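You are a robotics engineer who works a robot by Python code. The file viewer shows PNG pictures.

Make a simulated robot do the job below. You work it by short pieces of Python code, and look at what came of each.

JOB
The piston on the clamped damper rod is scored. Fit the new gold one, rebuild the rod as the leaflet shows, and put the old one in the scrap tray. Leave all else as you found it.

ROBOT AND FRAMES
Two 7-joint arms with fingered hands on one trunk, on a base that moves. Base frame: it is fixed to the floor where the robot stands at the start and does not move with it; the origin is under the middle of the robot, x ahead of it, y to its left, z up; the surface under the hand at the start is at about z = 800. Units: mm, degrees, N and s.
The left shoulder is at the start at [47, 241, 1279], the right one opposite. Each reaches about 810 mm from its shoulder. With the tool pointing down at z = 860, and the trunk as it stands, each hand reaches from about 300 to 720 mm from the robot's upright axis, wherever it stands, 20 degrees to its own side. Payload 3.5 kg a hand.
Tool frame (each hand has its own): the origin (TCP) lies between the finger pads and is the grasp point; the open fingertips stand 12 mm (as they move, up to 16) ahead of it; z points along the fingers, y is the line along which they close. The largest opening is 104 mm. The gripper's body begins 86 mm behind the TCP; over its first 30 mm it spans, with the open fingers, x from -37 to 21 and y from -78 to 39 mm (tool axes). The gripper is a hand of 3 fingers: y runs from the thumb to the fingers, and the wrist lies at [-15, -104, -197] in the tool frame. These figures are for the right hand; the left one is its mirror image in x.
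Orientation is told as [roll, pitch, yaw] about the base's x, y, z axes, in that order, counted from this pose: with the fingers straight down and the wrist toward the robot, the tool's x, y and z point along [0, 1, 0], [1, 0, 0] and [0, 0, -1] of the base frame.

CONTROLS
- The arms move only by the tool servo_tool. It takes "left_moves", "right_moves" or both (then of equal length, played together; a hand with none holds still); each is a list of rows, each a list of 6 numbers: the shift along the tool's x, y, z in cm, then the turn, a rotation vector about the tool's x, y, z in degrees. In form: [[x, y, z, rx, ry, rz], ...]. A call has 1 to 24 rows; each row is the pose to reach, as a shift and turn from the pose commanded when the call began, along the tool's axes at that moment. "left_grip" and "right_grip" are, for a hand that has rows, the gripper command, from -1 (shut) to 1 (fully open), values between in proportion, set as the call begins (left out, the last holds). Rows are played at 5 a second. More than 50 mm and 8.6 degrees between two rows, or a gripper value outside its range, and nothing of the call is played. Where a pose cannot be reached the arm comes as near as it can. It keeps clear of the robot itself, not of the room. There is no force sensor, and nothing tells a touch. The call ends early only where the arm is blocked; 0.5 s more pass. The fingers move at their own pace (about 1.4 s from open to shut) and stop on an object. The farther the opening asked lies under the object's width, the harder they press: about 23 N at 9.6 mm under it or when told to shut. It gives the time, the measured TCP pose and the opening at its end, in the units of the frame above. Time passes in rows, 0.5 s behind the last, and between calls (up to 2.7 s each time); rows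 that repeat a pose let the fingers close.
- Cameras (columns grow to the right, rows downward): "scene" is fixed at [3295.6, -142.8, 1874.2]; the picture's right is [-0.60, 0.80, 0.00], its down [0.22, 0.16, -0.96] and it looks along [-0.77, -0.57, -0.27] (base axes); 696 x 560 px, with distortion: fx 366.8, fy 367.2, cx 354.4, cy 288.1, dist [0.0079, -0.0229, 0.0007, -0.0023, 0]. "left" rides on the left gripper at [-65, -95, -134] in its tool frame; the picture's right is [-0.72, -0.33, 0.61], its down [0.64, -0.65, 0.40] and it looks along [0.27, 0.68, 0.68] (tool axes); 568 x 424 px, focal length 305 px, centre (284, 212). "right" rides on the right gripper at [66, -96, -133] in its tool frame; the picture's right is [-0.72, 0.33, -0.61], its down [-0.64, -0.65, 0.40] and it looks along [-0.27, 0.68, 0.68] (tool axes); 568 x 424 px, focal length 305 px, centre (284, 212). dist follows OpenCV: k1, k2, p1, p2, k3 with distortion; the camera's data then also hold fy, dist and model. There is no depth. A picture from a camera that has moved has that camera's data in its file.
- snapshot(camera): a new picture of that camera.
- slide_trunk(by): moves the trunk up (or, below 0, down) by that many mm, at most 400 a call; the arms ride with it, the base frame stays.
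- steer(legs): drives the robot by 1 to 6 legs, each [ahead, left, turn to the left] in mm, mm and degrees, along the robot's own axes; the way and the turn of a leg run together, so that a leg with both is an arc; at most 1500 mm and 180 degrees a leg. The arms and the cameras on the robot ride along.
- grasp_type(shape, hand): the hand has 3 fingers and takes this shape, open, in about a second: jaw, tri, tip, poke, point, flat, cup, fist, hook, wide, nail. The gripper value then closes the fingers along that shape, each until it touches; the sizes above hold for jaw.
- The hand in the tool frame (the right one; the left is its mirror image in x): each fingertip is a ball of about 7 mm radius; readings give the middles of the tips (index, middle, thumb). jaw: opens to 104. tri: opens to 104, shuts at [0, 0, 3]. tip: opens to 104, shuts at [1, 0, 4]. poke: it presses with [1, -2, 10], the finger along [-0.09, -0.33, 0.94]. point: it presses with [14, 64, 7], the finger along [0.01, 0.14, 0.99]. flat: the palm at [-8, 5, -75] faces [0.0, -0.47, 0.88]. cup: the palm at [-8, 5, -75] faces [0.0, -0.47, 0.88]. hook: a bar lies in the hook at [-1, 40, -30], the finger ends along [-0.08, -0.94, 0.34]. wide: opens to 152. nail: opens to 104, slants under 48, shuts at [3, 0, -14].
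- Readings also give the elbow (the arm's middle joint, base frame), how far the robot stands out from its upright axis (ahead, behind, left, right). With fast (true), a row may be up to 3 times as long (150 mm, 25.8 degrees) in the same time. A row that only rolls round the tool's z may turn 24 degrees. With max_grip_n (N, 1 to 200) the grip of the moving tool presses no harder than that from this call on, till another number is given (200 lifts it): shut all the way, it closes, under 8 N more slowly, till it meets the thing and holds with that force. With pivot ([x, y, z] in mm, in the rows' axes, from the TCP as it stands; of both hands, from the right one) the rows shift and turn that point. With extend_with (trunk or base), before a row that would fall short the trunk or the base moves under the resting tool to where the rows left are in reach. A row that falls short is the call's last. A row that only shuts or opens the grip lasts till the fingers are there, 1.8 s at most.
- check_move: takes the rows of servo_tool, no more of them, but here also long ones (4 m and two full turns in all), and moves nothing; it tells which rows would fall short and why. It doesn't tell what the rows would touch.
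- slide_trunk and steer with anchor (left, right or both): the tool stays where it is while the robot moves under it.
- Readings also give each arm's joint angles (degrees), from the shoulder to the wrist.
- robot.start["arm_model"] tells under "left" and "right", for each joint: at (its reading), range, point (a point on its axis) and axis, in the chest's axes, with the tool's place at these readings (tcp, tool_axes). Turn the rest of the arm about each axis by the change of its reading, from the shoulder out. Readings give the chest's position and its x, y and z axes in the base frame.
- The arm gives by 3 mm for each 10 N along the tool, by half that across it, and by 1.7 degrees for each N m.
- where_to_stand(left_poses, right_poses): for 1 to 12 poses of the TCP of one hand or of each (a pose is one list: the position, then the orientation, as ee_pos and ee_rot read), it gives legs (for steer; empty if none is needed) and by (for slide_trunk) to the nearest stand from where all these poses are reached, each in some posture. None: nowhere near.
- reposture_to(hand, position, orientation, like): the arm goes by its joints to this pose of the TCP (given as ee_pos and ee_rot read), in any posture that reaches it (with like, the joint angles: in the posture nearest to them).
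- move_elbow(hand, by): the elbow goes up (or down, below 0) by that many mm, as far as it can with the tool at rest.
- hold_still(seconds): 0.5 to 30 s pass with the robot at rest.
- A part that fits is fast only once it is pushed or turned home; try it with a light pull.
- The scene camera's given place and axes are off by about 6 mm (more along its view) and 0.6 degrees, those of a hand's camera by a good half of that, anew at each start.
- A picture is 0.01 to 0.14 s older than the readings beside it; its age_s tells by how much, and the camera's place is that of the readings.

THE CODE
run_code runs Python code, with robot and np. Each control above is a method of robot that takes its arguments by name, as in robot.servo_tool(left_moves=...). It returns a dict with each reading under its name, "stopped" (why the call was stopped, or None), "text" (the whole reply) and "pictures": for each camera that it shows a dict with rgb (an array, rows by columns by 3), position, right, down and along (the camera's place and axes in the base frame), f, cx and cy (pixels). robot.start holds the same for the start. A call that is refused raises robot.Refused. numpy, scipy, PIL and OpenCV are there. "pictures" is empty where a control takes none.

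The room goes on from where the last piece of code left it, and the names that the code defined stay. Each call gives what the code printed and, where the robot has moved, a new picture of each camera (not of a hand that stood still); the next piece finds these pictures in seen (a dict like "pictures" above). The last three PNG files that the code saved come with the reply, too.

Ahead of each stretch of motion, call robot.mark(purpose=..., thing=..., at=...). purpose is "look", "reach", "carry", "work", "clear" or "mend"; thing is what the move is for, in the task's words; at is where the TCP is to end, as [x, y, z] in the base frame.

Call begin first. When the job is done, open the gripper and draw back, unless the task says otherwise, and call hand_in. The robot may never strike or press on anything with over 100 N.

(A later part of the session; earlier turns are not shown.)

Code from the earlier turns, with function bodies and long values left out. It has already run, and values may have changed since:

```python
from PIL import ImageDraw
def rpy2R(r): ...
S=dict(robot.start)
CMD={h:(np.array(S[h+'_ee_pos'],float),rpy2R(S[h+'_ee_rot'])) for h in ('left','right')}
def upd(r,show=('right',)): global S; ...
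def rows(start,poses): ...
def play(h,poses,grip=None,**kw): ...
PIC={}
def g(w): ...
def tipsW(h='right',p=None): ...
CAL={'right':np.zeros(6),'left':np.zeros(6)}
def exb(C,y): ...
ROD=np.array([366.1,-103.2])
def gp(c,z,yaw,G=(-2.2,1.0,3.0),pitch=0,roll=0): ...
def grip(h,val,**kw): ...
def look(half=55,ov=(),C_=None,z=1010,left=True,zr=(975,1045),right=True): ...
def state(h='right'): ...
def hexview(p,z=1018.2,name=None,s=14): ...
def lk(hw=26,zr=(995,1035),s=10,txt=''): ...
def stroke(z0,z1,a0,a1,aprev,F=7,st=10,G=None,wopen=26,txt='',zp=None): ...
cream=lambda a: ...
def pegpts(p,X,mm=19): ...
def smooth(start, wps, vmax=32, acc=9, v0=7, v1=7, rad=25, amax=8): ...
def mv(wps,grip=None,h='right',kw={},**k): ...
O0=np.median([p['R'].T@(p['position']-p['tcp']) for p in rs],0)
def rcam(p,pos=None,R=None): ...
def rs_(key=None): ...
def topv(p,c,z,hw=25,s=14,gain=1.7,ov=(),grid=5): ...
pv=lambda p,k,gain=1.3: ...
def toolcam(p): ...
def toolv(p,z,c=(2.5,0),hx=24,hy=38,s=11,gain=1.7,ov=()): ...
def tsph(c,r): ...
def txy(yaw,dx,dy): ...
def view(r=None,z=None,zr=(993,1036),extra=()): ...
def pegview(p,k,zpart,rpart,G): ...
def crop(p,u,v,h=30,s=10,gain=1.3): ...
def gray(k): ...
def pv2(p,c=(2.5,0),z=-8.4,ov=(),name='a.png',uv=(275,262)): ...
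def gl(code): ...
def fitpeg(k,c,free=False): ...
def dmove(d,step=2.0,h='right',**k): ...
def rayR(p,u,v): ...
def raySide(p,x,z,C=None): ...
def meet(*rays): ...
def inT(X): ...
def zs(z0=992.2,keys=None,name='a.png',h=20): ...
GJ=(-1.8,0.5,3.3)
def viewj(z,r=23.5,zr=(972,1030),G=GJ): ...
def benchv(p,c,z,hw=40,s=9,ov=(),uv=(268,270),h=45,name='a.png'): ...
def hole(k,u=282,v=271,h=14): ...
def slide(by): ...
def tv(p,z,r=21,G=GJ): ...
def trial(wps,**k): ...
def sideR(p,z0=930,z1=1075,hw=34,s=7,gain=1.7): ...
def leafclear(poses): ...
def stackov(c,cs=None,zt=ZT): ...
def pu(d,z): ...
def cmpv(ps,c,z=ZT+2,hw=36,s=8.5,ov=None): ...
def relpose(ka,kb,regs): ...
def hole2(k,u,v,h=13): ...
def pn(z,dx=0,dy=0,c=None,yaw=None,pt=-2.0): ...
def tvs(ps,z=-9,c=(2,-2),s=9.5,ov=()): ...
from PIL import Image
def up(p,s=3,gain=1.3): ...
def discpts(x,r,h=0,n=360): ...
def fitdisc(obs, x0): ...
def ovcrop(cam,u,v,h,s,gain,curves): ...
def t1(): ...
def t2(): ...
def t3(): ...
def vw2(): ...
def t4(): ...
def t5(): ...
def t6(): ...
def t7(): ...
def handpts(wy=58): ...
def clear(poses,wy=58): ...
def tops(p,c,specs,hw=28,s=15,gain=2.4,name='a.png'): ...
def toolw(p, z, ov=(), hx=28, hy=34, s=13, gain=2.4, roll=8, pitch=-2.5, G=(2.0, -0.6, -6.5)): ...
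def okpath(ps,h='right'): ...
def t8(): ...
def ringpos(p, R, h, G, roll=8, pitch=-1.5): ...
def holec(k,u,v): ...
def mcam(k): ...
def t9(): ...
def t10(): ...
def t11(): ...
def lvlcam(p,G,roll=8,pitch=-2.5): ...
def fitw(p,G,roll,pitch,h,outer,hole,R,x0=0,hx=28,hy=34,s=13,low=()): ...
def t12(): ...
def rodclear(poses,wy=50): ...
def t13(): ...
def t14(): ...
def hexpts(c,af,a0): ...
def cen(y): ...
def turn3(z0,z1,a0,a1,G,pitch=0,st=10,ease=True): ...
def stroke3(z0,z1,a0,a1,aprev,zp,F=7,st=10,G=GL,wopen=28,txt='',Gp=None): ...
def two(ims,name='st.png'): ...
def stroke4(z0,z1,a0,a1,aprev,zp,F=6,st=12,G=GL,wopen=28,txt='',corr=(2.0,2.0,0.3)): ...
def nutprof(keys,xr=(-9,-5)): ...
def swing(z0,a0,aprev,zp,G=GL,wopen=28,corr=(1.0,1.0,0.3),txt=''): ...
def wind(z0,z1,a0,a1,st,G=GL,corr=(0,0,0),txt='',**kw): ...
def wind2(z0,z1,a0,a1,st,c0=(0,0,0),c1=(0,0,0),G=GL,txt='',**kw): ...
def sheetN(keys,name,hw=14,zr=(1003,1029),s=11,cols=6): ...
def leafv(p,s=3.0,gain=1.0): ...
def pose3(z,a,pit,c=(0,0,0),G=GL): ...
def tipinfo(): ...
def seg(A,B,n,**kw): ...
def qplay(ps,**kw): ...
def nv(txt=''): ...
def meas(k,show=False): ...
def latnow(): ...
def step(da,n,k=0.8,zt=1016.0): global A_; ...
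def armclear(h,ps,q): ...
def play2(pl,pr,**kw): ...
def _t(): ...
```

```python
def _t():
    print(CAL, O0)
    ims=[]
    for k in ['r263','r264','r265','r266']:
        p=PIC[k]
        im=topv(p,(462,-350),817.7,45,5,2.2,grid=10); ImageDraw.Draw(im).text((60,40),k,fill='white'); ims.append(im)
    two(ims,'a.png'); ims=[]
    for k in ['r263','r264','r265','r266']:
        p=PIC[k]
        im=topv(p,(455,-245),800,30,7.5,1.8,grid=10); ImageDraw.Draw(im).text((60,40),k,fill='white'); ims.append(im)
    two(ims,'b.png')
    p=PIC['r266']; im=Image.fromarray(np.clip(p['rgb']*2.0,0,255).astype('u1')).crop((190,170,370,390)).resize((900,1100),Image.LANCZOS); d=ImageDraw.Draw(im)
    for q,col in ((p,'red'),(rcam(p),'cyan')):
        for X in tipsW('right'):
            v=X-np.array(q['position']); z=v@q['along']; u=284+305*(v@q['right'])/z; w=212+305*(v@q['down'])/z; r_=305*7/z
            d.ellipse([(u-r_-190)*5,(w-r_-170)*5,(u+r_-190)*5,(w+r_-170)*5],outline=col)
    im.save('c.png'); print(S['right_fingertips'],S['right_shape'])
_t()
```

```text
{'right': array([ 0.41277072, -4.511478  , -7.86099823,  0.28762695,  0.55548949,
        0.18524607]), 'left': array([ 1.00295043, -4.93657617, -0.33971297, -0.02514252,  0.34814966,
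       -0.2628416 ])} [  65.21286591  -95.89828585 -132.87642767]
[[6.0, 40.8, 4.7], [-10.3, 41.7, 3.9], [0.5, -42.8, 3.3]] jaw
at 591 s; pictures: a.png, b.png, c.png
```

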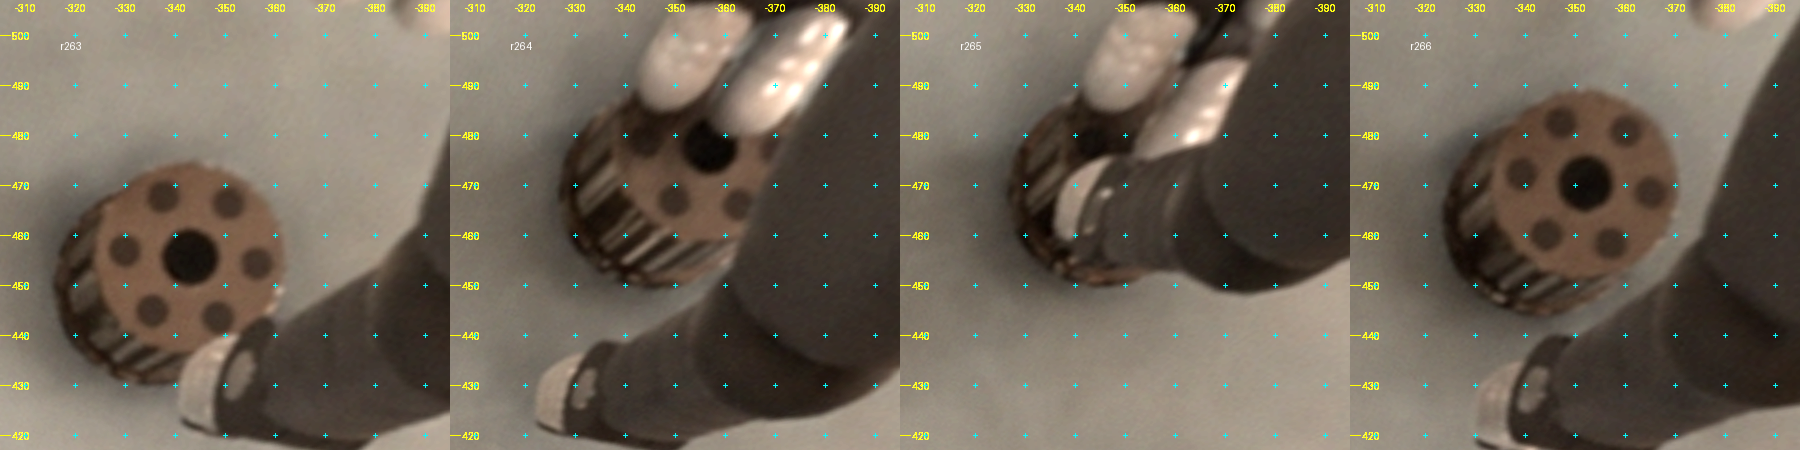

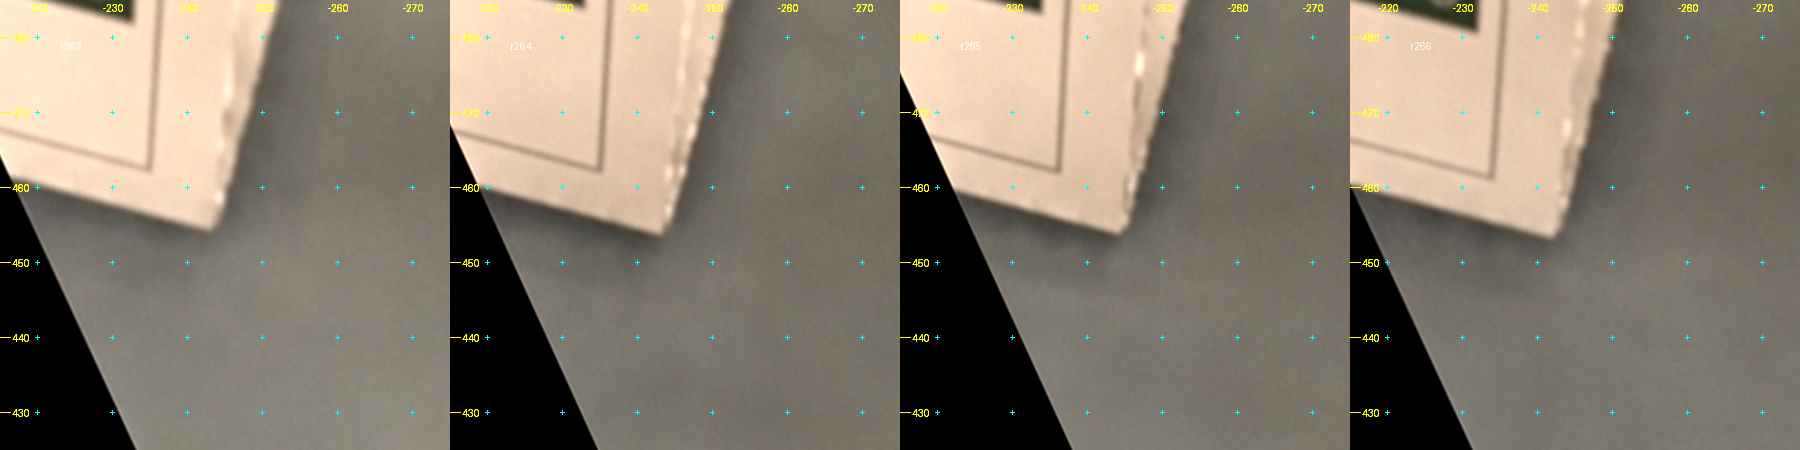

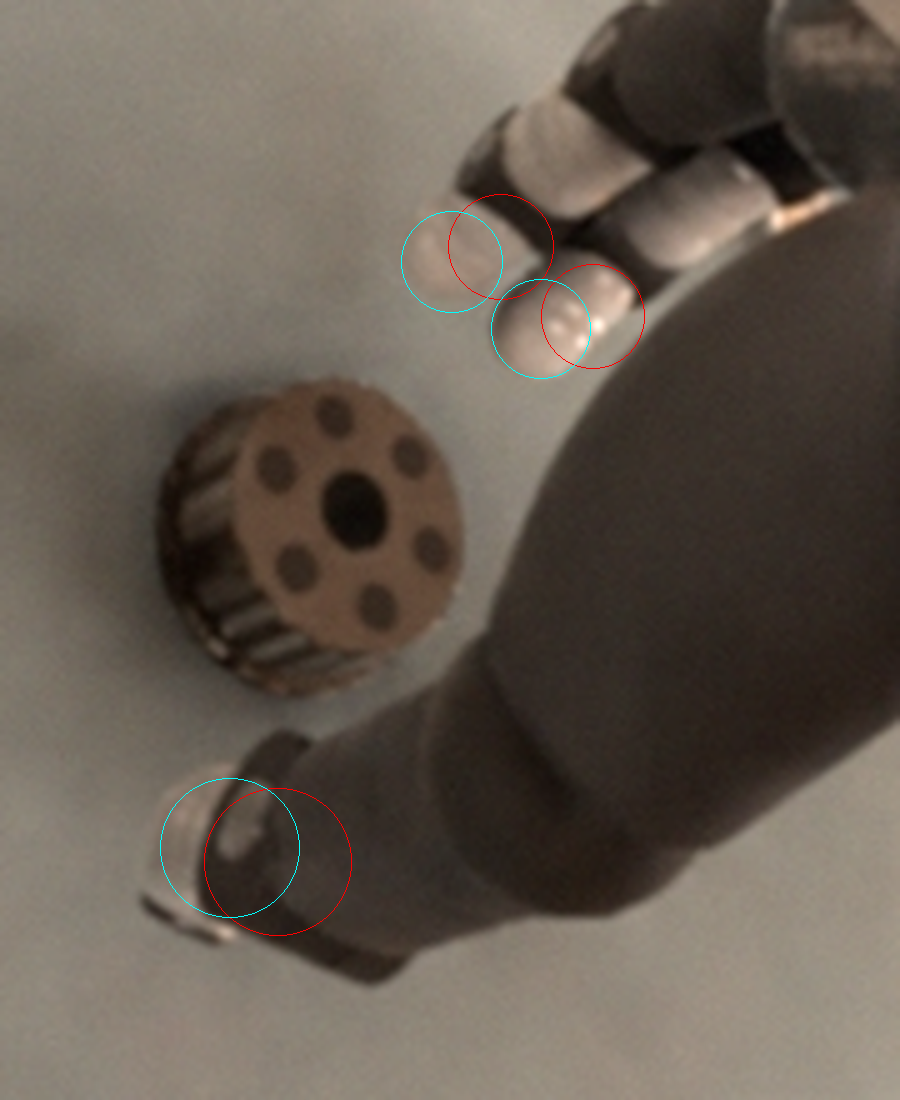

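```python
def _t():
    P=gp((473.0,-358.3),831,-20,GJ); E=gp((473.0,-358.3),813,-20,GJ)
    ps=smooth(CMD['right'],[(P[0]+np.array([-1,1,12]),P[1]),P],vmax=12,acc=3,v0=5,v1=3,rad=10)
    if not okpath(ps+[(E[0],rpy2R(E[1]))]): return
    robot.mark(purpose='reach',thing='old piston',at=E[0].tolist())
    play('right',ps)
    print(np.round(tipsW('right'),1))
    p=rs_(); a=topv(p,(473,-358),817.7,45,9,2.2,grid=10); a.save('tp.png')
_t()
```

```text
rows 6 max dq 5 ik err 0.0 [ 32.  41. -68.  66.  10. -38.  80.] every row is in reach | right fingertips at the last pose, as  {'rod': 96, 'jaws': 131, 'plate': 142, 'stripA': 46, 'stripB': 124, 'nut': 96, 'B1': 144}
right t 592.7 stop None pos [473.6, -358.1, 835.4] rot [-0.2, 0.0, -20.0] w 70.9 q [33.3, 43.8, -69.4, 71.8, 11.3, -41.2, 80.8]
   err [ 0.5 -1.7  1.1] [-0.2  0.1 -0. ]
[[ 514.  -366.4  830.7]
 [ 509.3 -382.1  831.5]
 [ 433.5 -343.   832.1]]
pic r267
at 593 s; pictures: scene, right, tp.png
```

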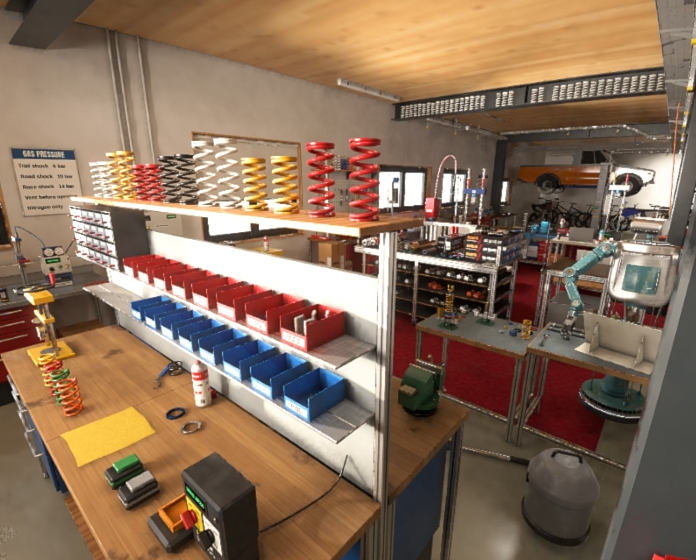

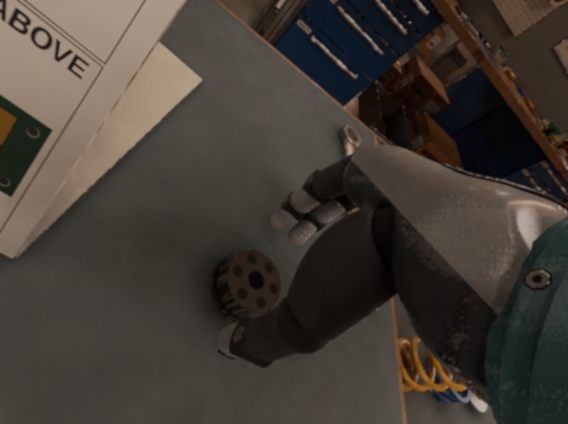

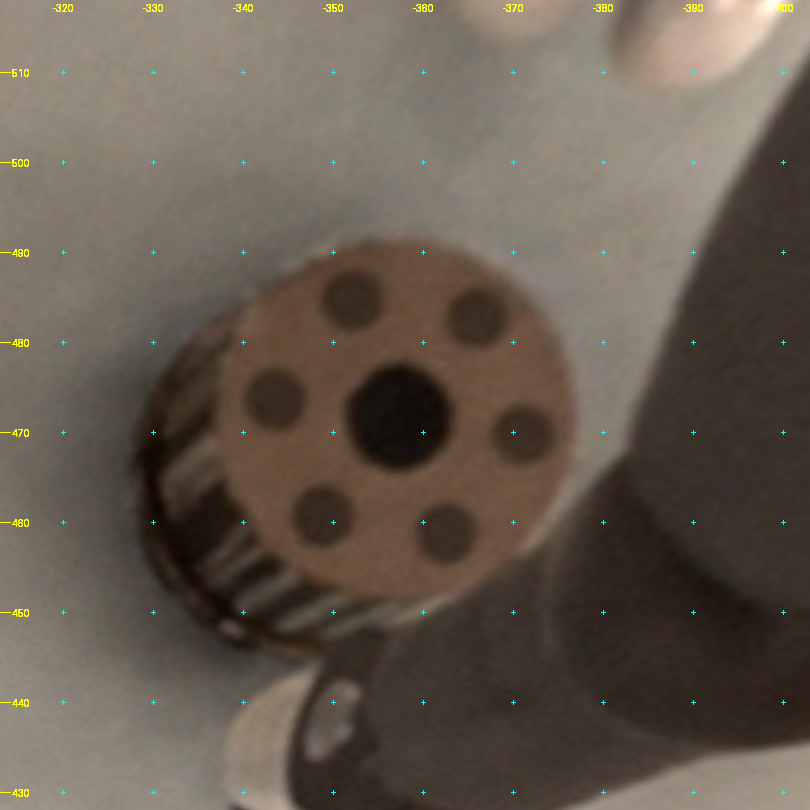

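```python
def _t():
    E=gp((472.3,-357.6),812.5,-20,GJ)
    ps=smooth(CMD['right'],[E],vmax=8,acc=2,v0=4,v1=3)
    play('right',ps)
    e=np.array(S['right_ee_pos'])-CMD['right'][0]
    p=rs_(); a=topv(p,(473,-358),817.7,45,9,2.2,grid=10)
    if abs(e[2])<3.5:
        grip('right',-1,max_grip_n=8)
    p=rs_(); b=topv(p,(473,-358),817.7,45,9,2.2,grid=10); two([a,b],'tp.png')
_t()
```

```text
right t 593.9 stop None pos [471.5, -356.5, 815.1] rot [-0.2, 0.0, -20.2] w 70.9 q [32.3, 41.0, -69.1, 66.7, 9.2, -38.4, 81.6]
   err [-0.9 -0.8 -0.7] [-0.2  0.1 -0.2]
pic r268
right t 596.2 stop None pos [471.4, -356.7, 814.9] rot [-0.2, 0.0, -20.2] w 35.2 q [32.3, 41.0, -69.1, 66.7, 9.2, -38.4, 81.6]
   tips [[6.8, 23.2, 3.9], [-11.4, 23.5, 3.6], [-0.4, -26.6, 3.1]] [[495.5, -358.3, 811.0], [489.5, -375.5, 811.3], [446.3, -347.9, 811.8]]
pic r269
at 596 s; pictures: scene, right, tp.png
```

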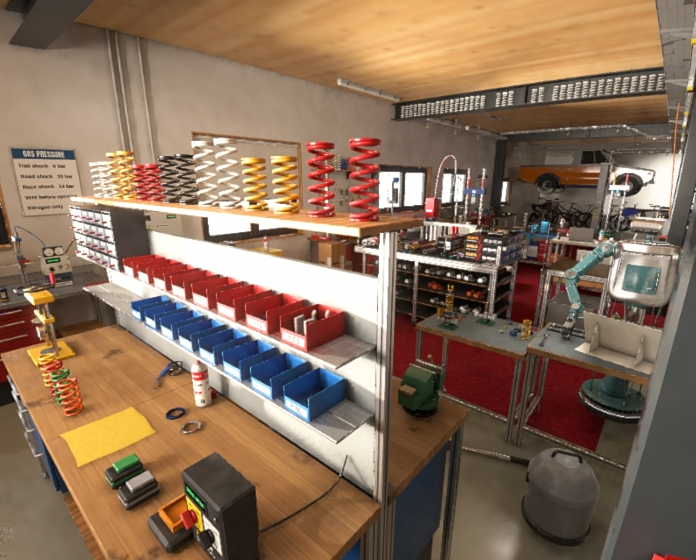

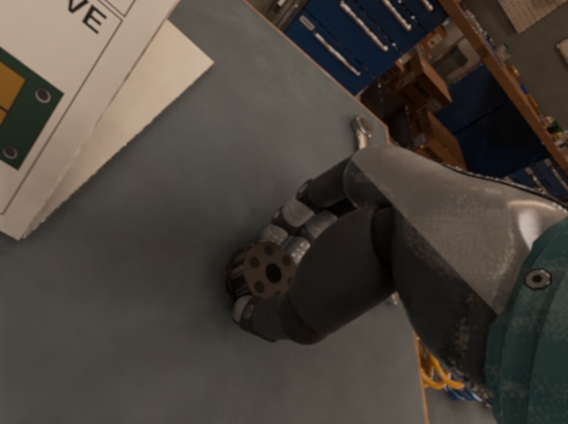

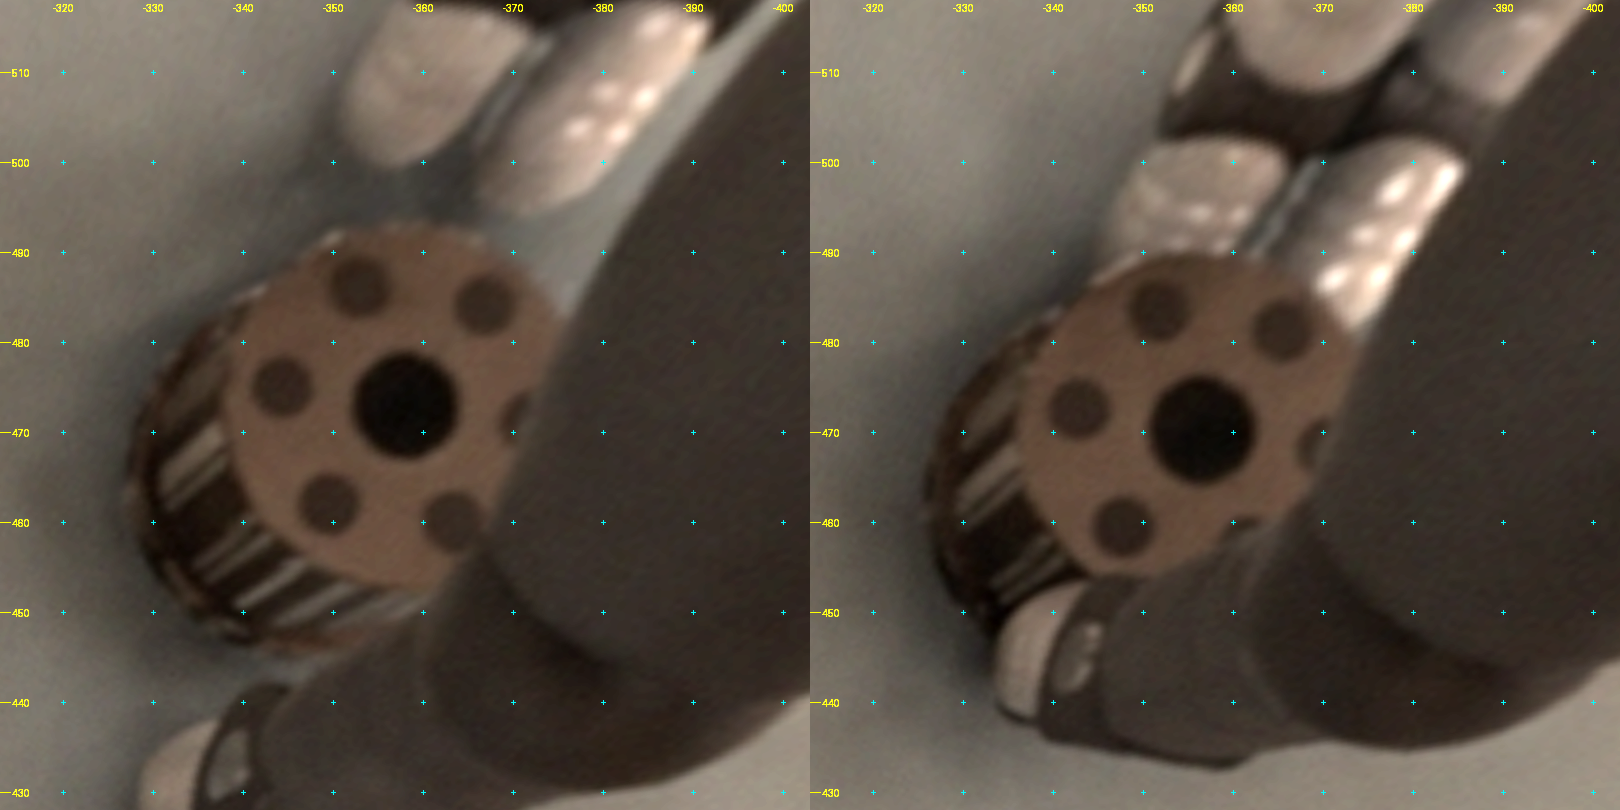

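```python
def _t():
    E=gp((330,112),862,40,GJ); p0=CMD['right'][0]
    ps=smooth(CMD['right'],[(p0+np.array([-4,2,90]),[0,0,-18]),((385,-235,1070),[0,0,-2]),((335,-60,1085),[0,0,18]),((E[0][0],E[0][1]-12,965),[0,0,38]),E],vmax=42,acc=11,v0=6,v1=7,rad=70)
    X=np.array([p for p,R in ps]); Xi=np.vstack([X[:-1]+(X[1:]-X[:-1])*u for u in (0,.25,.5,.75)])
    d=np.hypot(np.maximum(np.hypot(Xi[:,0]-ROD[0],Xi[:,1]-ROD[1])-48,0),np.maximum(Xi[:,2]-17-1027,0)); print('piston-rod',d.min().round(1),len(ps))
    print(armclear('right',ps,np.array(S['right_joint angles'])),rodclear(ps),leafclear(ps))
    if len(ps)>24 or d.min()<25 or not okpath(ps): return
    robot.mark(purpose='carry',thing='old piston',at=gp((330,112),815.5,40,GJ)[0].tolist())
    play('right',ps)
    p=rs_(); a=topv(p,(330,112),830,90,5,2.0,grid=20); b=topv(p,(330,112),802,90,5,2.0,grid=20); two([a,b],'tp.png')
_t()
```

```text
piston-rod 26.6 22
(117, 10, np.float64(0.0), array([ 39.,   3., -94.,  79.,   7., -53.,  58.]), array([ 213., -228., 1150.]), array([ 258.,   34., 1063.])) 75.2 {'cam': 98, 'wrist': 169, 'kn': 53, 'body': 65}
rows 22 max dq 10 ik err 0.0 [ 39.   3. -94.  79.   7. -53.  58.] every row is in reach | right fingertips at the last pose, as  {'rod': 81, 'jaws': 137, 'plate': 140, 'stripA': 51, 'stripB': 127, 'nut': 105, 'B1': 150}
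right t 601.1 stop None pos [325.2, 114.0, 863.2] rot [0.2, -0.2, 40.0] w 33.8 q [37.7, 3.1, -92.6, 78.6, 5.8, -52.4, 57.5]
   err [-3.3  0.9 -2.1] [ 0.3 -0.   0. ]
pic r270
at 601 s; pictures: scene, right, tp.png
```

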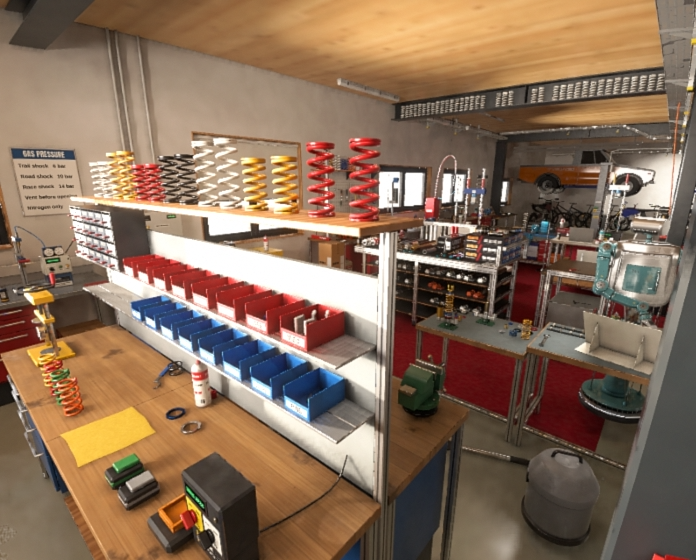

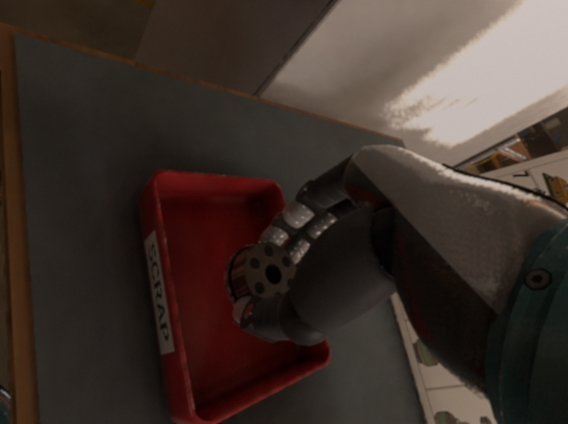

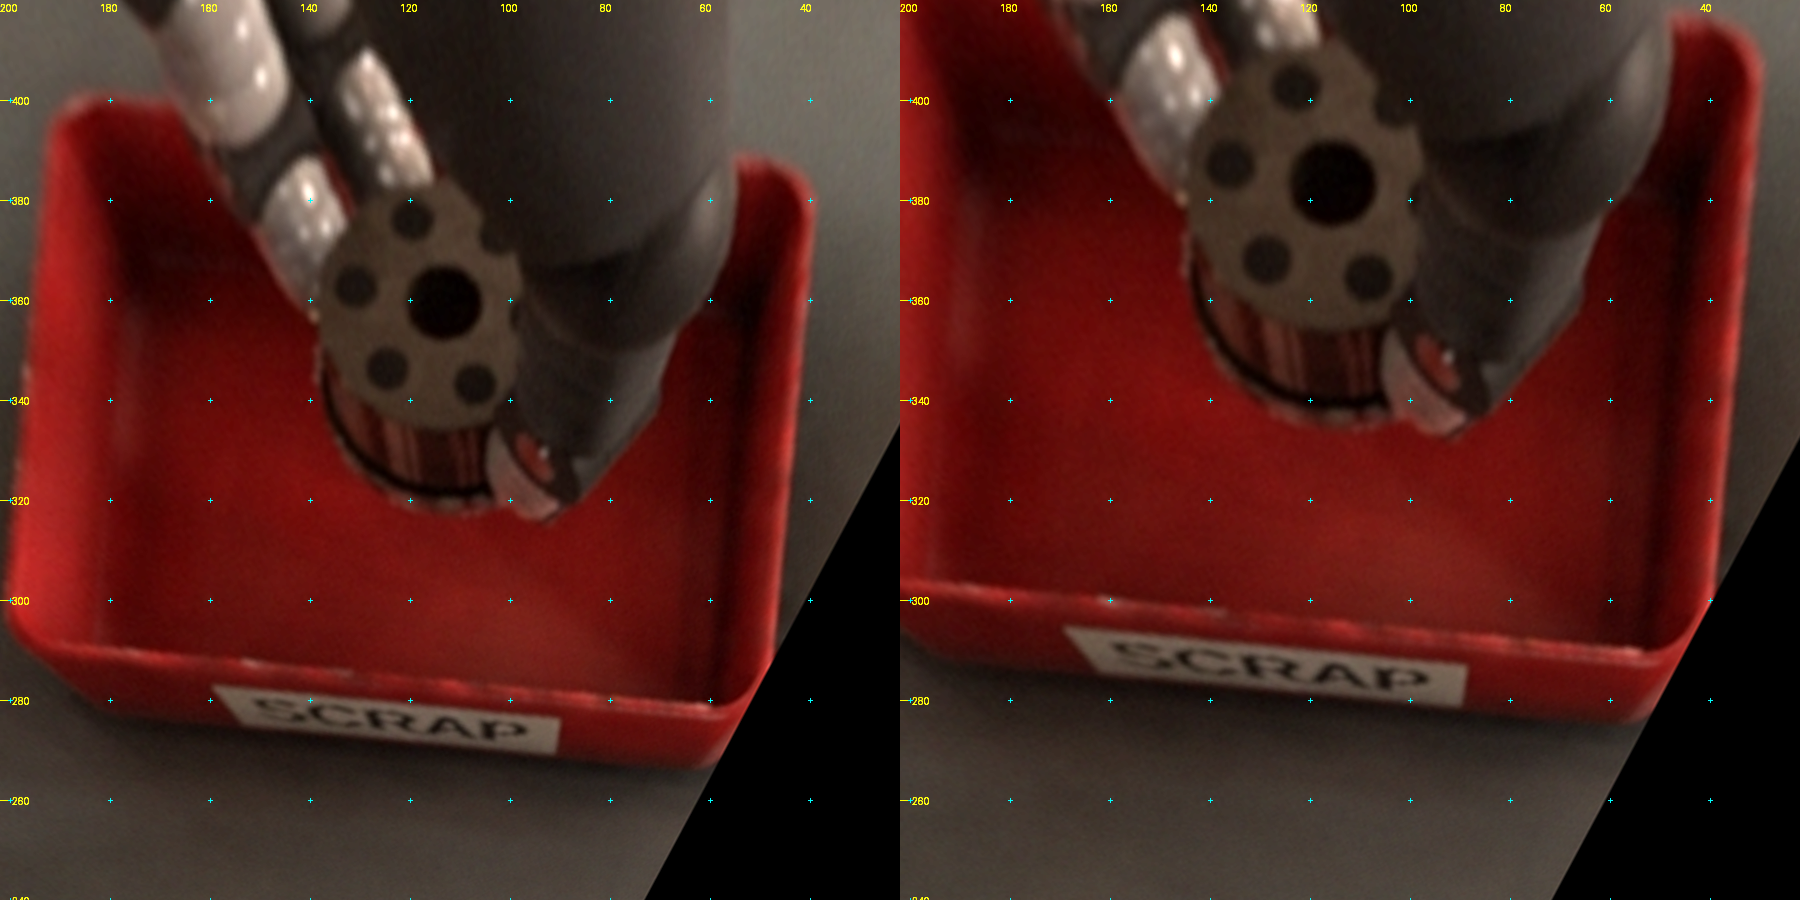

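```python
def _t():
    E=gp((334,118),815.5,52,GJ)
    ps=smooth(CMD['right'],[E],vmax=14,acc=2.5,v0=6,v1=2.5)
    print(armclear('right',ps,np.array(S['right_joint angles'])))
    if not okpath(ps): return
    robot.mark(purpose='carry',thing='old piston',at=E[0].tolist())
    play('right',ps)
    print(np.round(tipsW('right'),1))
    p=rs_(); b=topv(p,(334,118),820,70,6,2.2,grid=20); b.save('tp.png')
_t()
```

```text
(94, 4, np.float64(0.0), array([ 40.,  -1., -98.,  63.,  14., -34.,  47.]), array([ 214., -208., 1153.]), array([ 280.,   27., 1016.]))
rows 7 max dq 4 ik err 0.0 [ 40.  -1. -98.  63.  14. -34.  47.] every row is in reach | right fingertips at the last pose, as  {'rod': 83, 'jaws': 115, 'plate': 111, 'stripA': 245, 'stripB': 237, 'nut': 255, 'B1': 246}
right t 603.0 stop None pos [330.4, 119.0, 819.3] rot [0.1, -0.2, 52.1] w 34.2 q [40.2, -0.5, -98.7, 63.6, 13.9, -34.4, 47.1]
   err [-1.9  0.3  0.5] [ 0.2 -0.   0.1]
[[339.2 139.7 816.1]
 [353.4 130.  816.4]
 [313.8  98.  816.1]]
pic r271
at 603 s; pictures: scene, right, tp.png
```

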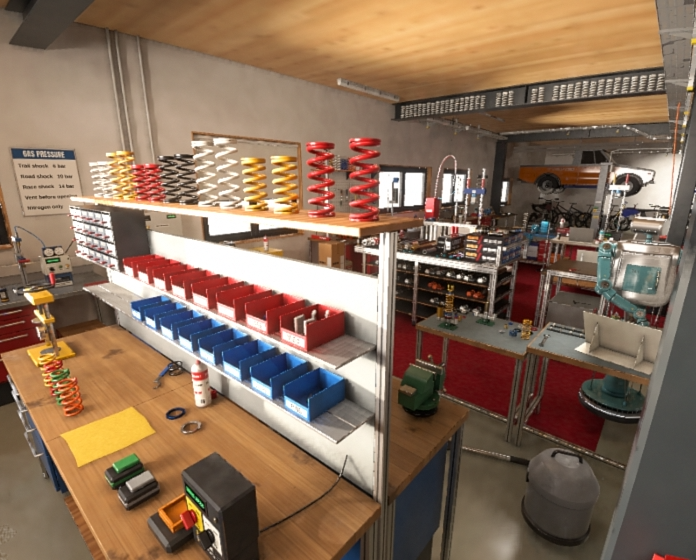

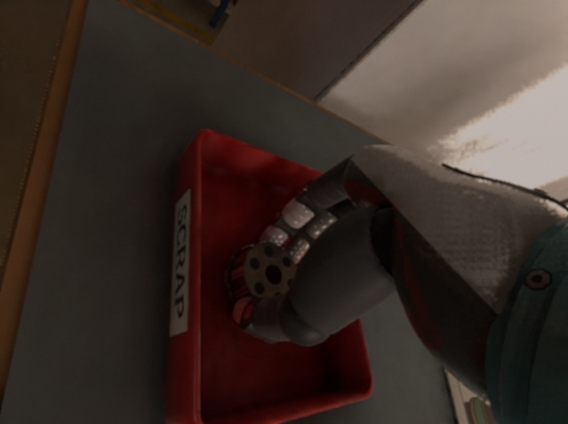

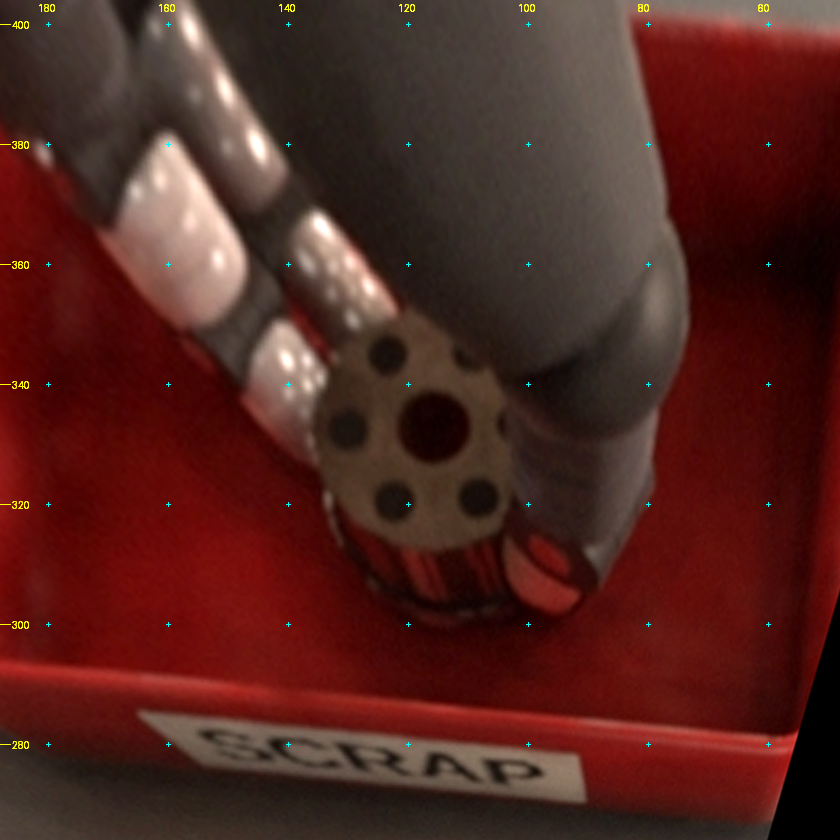

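```python
def _t():
    p0,R0_=CMD['right']
    play('right',[(p0-np.array([0,0,1.5]),R0_),(p0-np.array([0,0,2.6]),R0_)])
    p0,R0_=CMD['right']
    tg=np.array([320,60,1075.])
    ps=[(p0,R0_)]*3+smooth(CMD['right'],[(p0+np.array([0,0,90]),[0,0,50]),(tg,[0,0,40])],vmax=34,acc=8,v0=6,v1=7,rad=50)
    print(armclear('right',ps,np.array(S['right_joint angles'])),rodclear(ps))
    if not okpath(ps): return
    robot.mark(purpose='clear',thing='old piston',at=tg.tolist())
    play('right',ps,grip=g(58),max_grip_n=200)
    p=rs_(); b=topv(p,(334,118),820,90,5,2.2,grid=20); b.save('tp.png')
_t()
```

```text
right t 603.9 stop None pos [331.8, 118.8, 818.1] rot [0.1, -0.3, 52.1] w 35.7 q [40.1, -0.8, -98.7, 63.0, 13.9, -34.0, 47.0]
   err [-0.5  0.1  1.9] [ 0.3 -0.1  0.1]
(93, 8, np.float64(0.0), array([ 57.,  15., -84., 121.,  27., -84.,  59.]), array([ 277., -293., 1223.]), array([ 250.,  -19., 1272.])) 84.6
rows 14 max dq 8 ik err 0.0 [ 57.  15. -84. 121.  27. -84.  59.] every row is in reach | right fingertips at the last pose, as  {'rod': 83, 'jaws': 114, 'plate': 110, 'stripA': 244, 'stripB': 236, 'nut': 254, 'B1': 245}
right t 608.1 stop None pos [317.7, 57.8, 1072.8] rot [0.1, 0.1, 40.1] w 58.5 q [57.3, 16.0, -85.3, 121.8, 27.1, -83.3, 59.2]
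   err [-2.3 -2.2 -2.2] [0.  0.1 0.1]
pic r272
at 608 s; pictures: scene, right, tp.png
```

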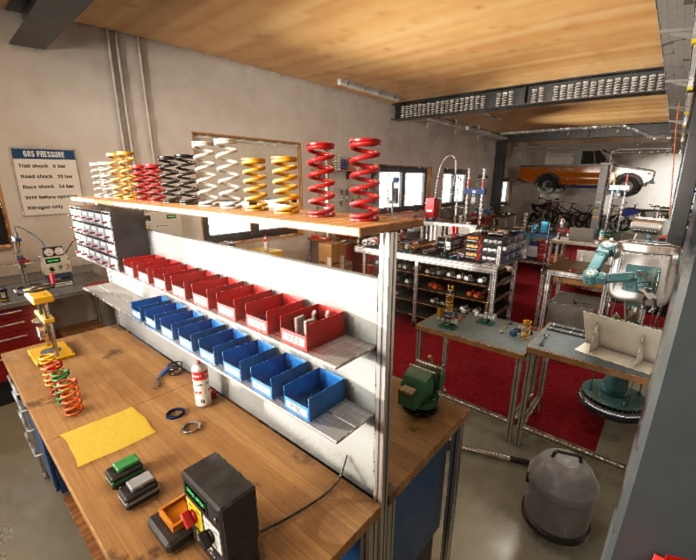

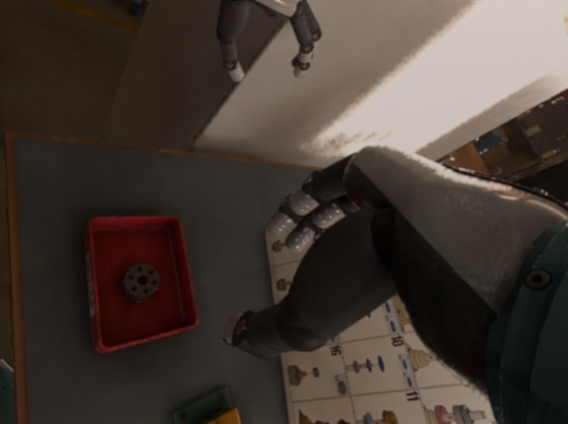

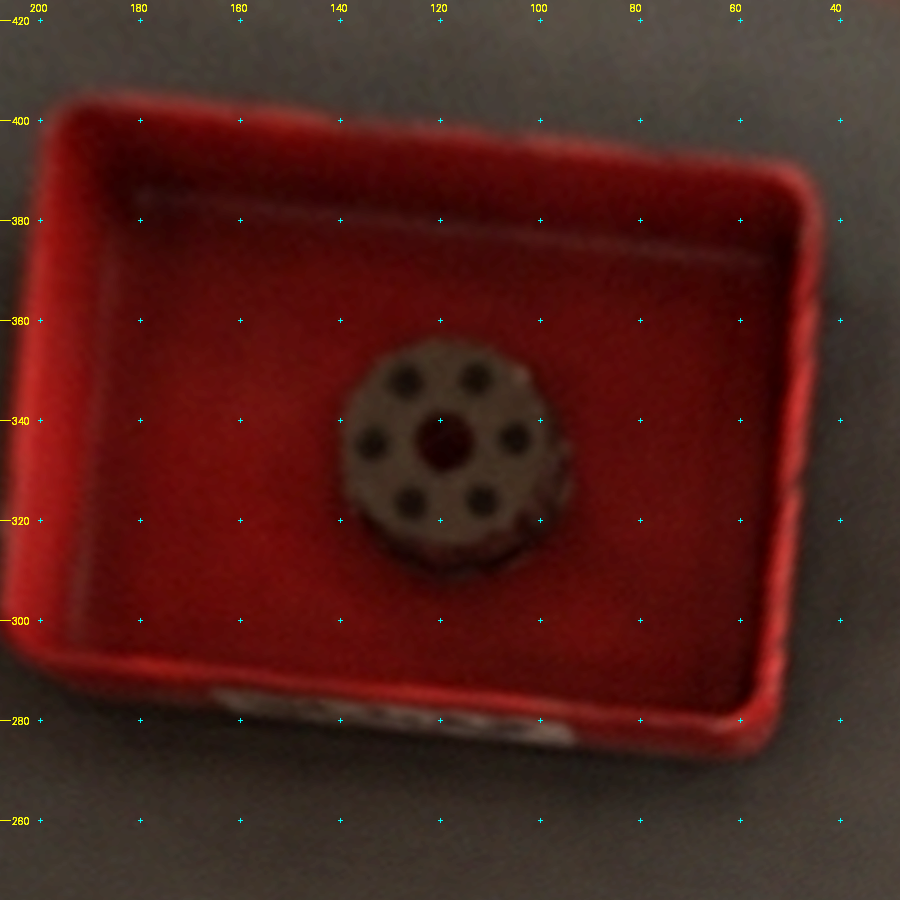

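```python
def _t():
    tg=np.array([350,-260,1140.])
    ps=smooth(CMD['right'],[((330,-80,1130),[0,0,46]),(tg,[0,0,55])],vmax=34,acc=8,v0=7,v1=6,rad=60)
    print(armclear('right',ps,np.array(S['right_joint angles'])),rodclear(ps,66),leafclear(ps))
    if not okpath(ps): return
    robot.mark(purpose='clear',thing='damper rod',at=tg.tolist())
    play('right',ps,grip=1)
    p=rs_(); Image.fromarray(np.clip(p['rgb']*1.5,0,255).astype('u1')).resize((1420,1060),Image.LANCZOS).save('a.png')
_t()
```

```text
(192, 11, np.float64(0.0), array([ 63.,  83., -72., 130.,  88., -48., -11.]), array([  92., -536., 1368.]), array([ 303., -354., 1337.])) 122.5 {'cam': 370, 'wrist': 371, 'kn': 209, 'body': 264}
rows 13 max dq 11 ik err 0.0 [ 63.  83. -72. 130.  88. -48. -11.] every row is in reach | right fingertips at the last pose, as  {'rod': 127, 'jaws': 263, 'plate': 289, 'stripA': 336, 'stripB': 335, 'nut': 314, 'B1': 318}
right t 611.3 stop None pos [348.2, -260.2, 1139.4] rot [-0.1, -0.2, 54.9] w 97.4 q [61.9, 83.1, -70.5, 129.9, 87.5, -48.0, -11.1]
   err [-1.8 -0.2 -0.6] [ 0.1 -0.2 -0.1]
pic r273
at 612 s; pictures: scene, right, a.png
```

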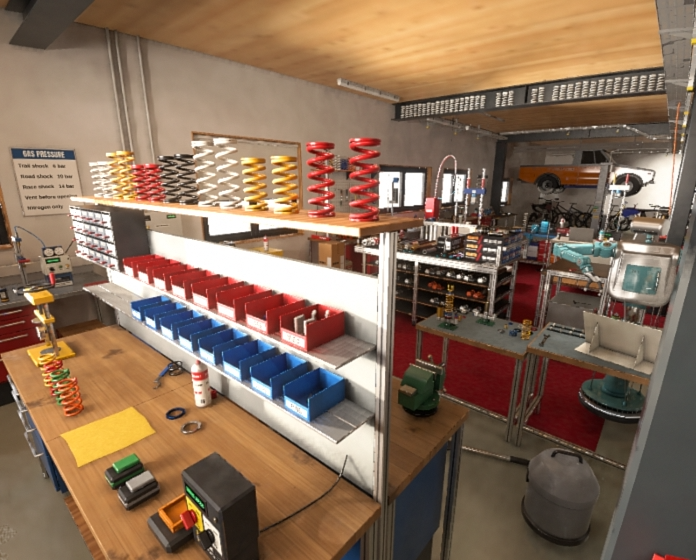

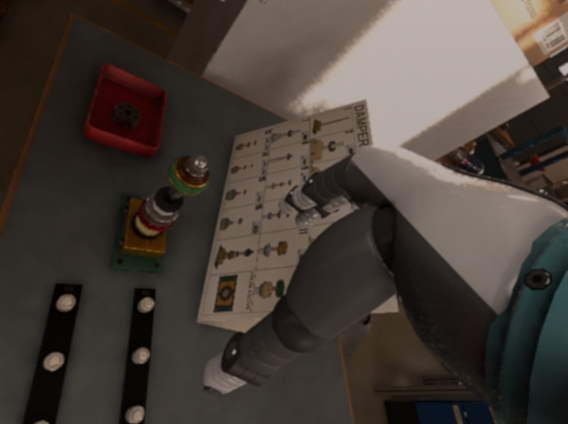

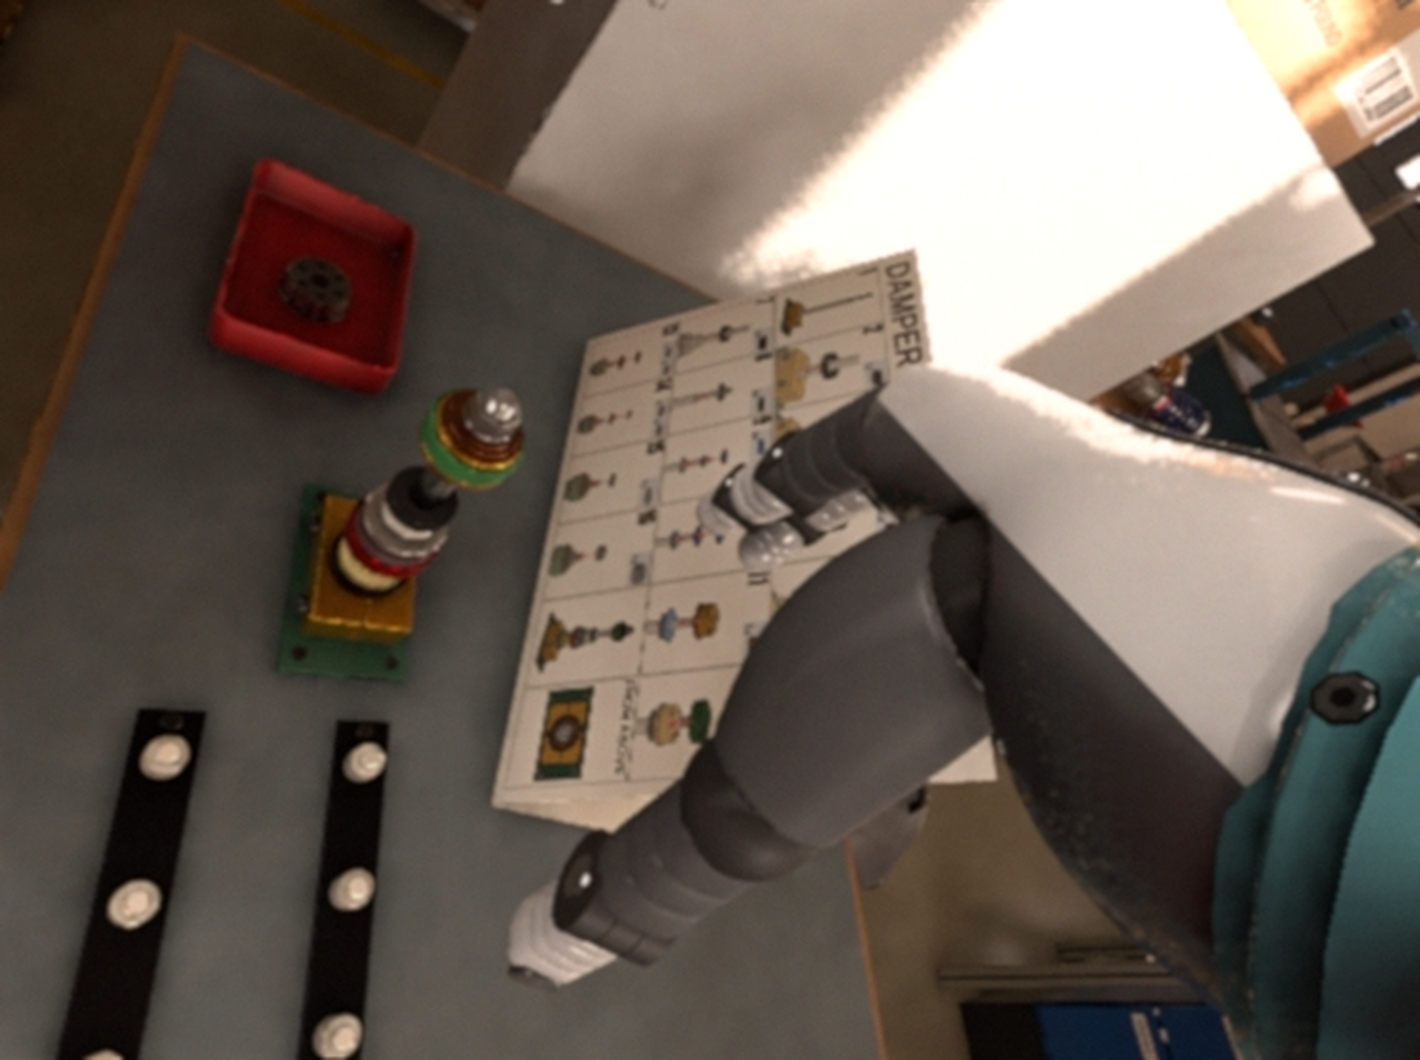

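Request:
hand_in()

```text
Handed in.
```

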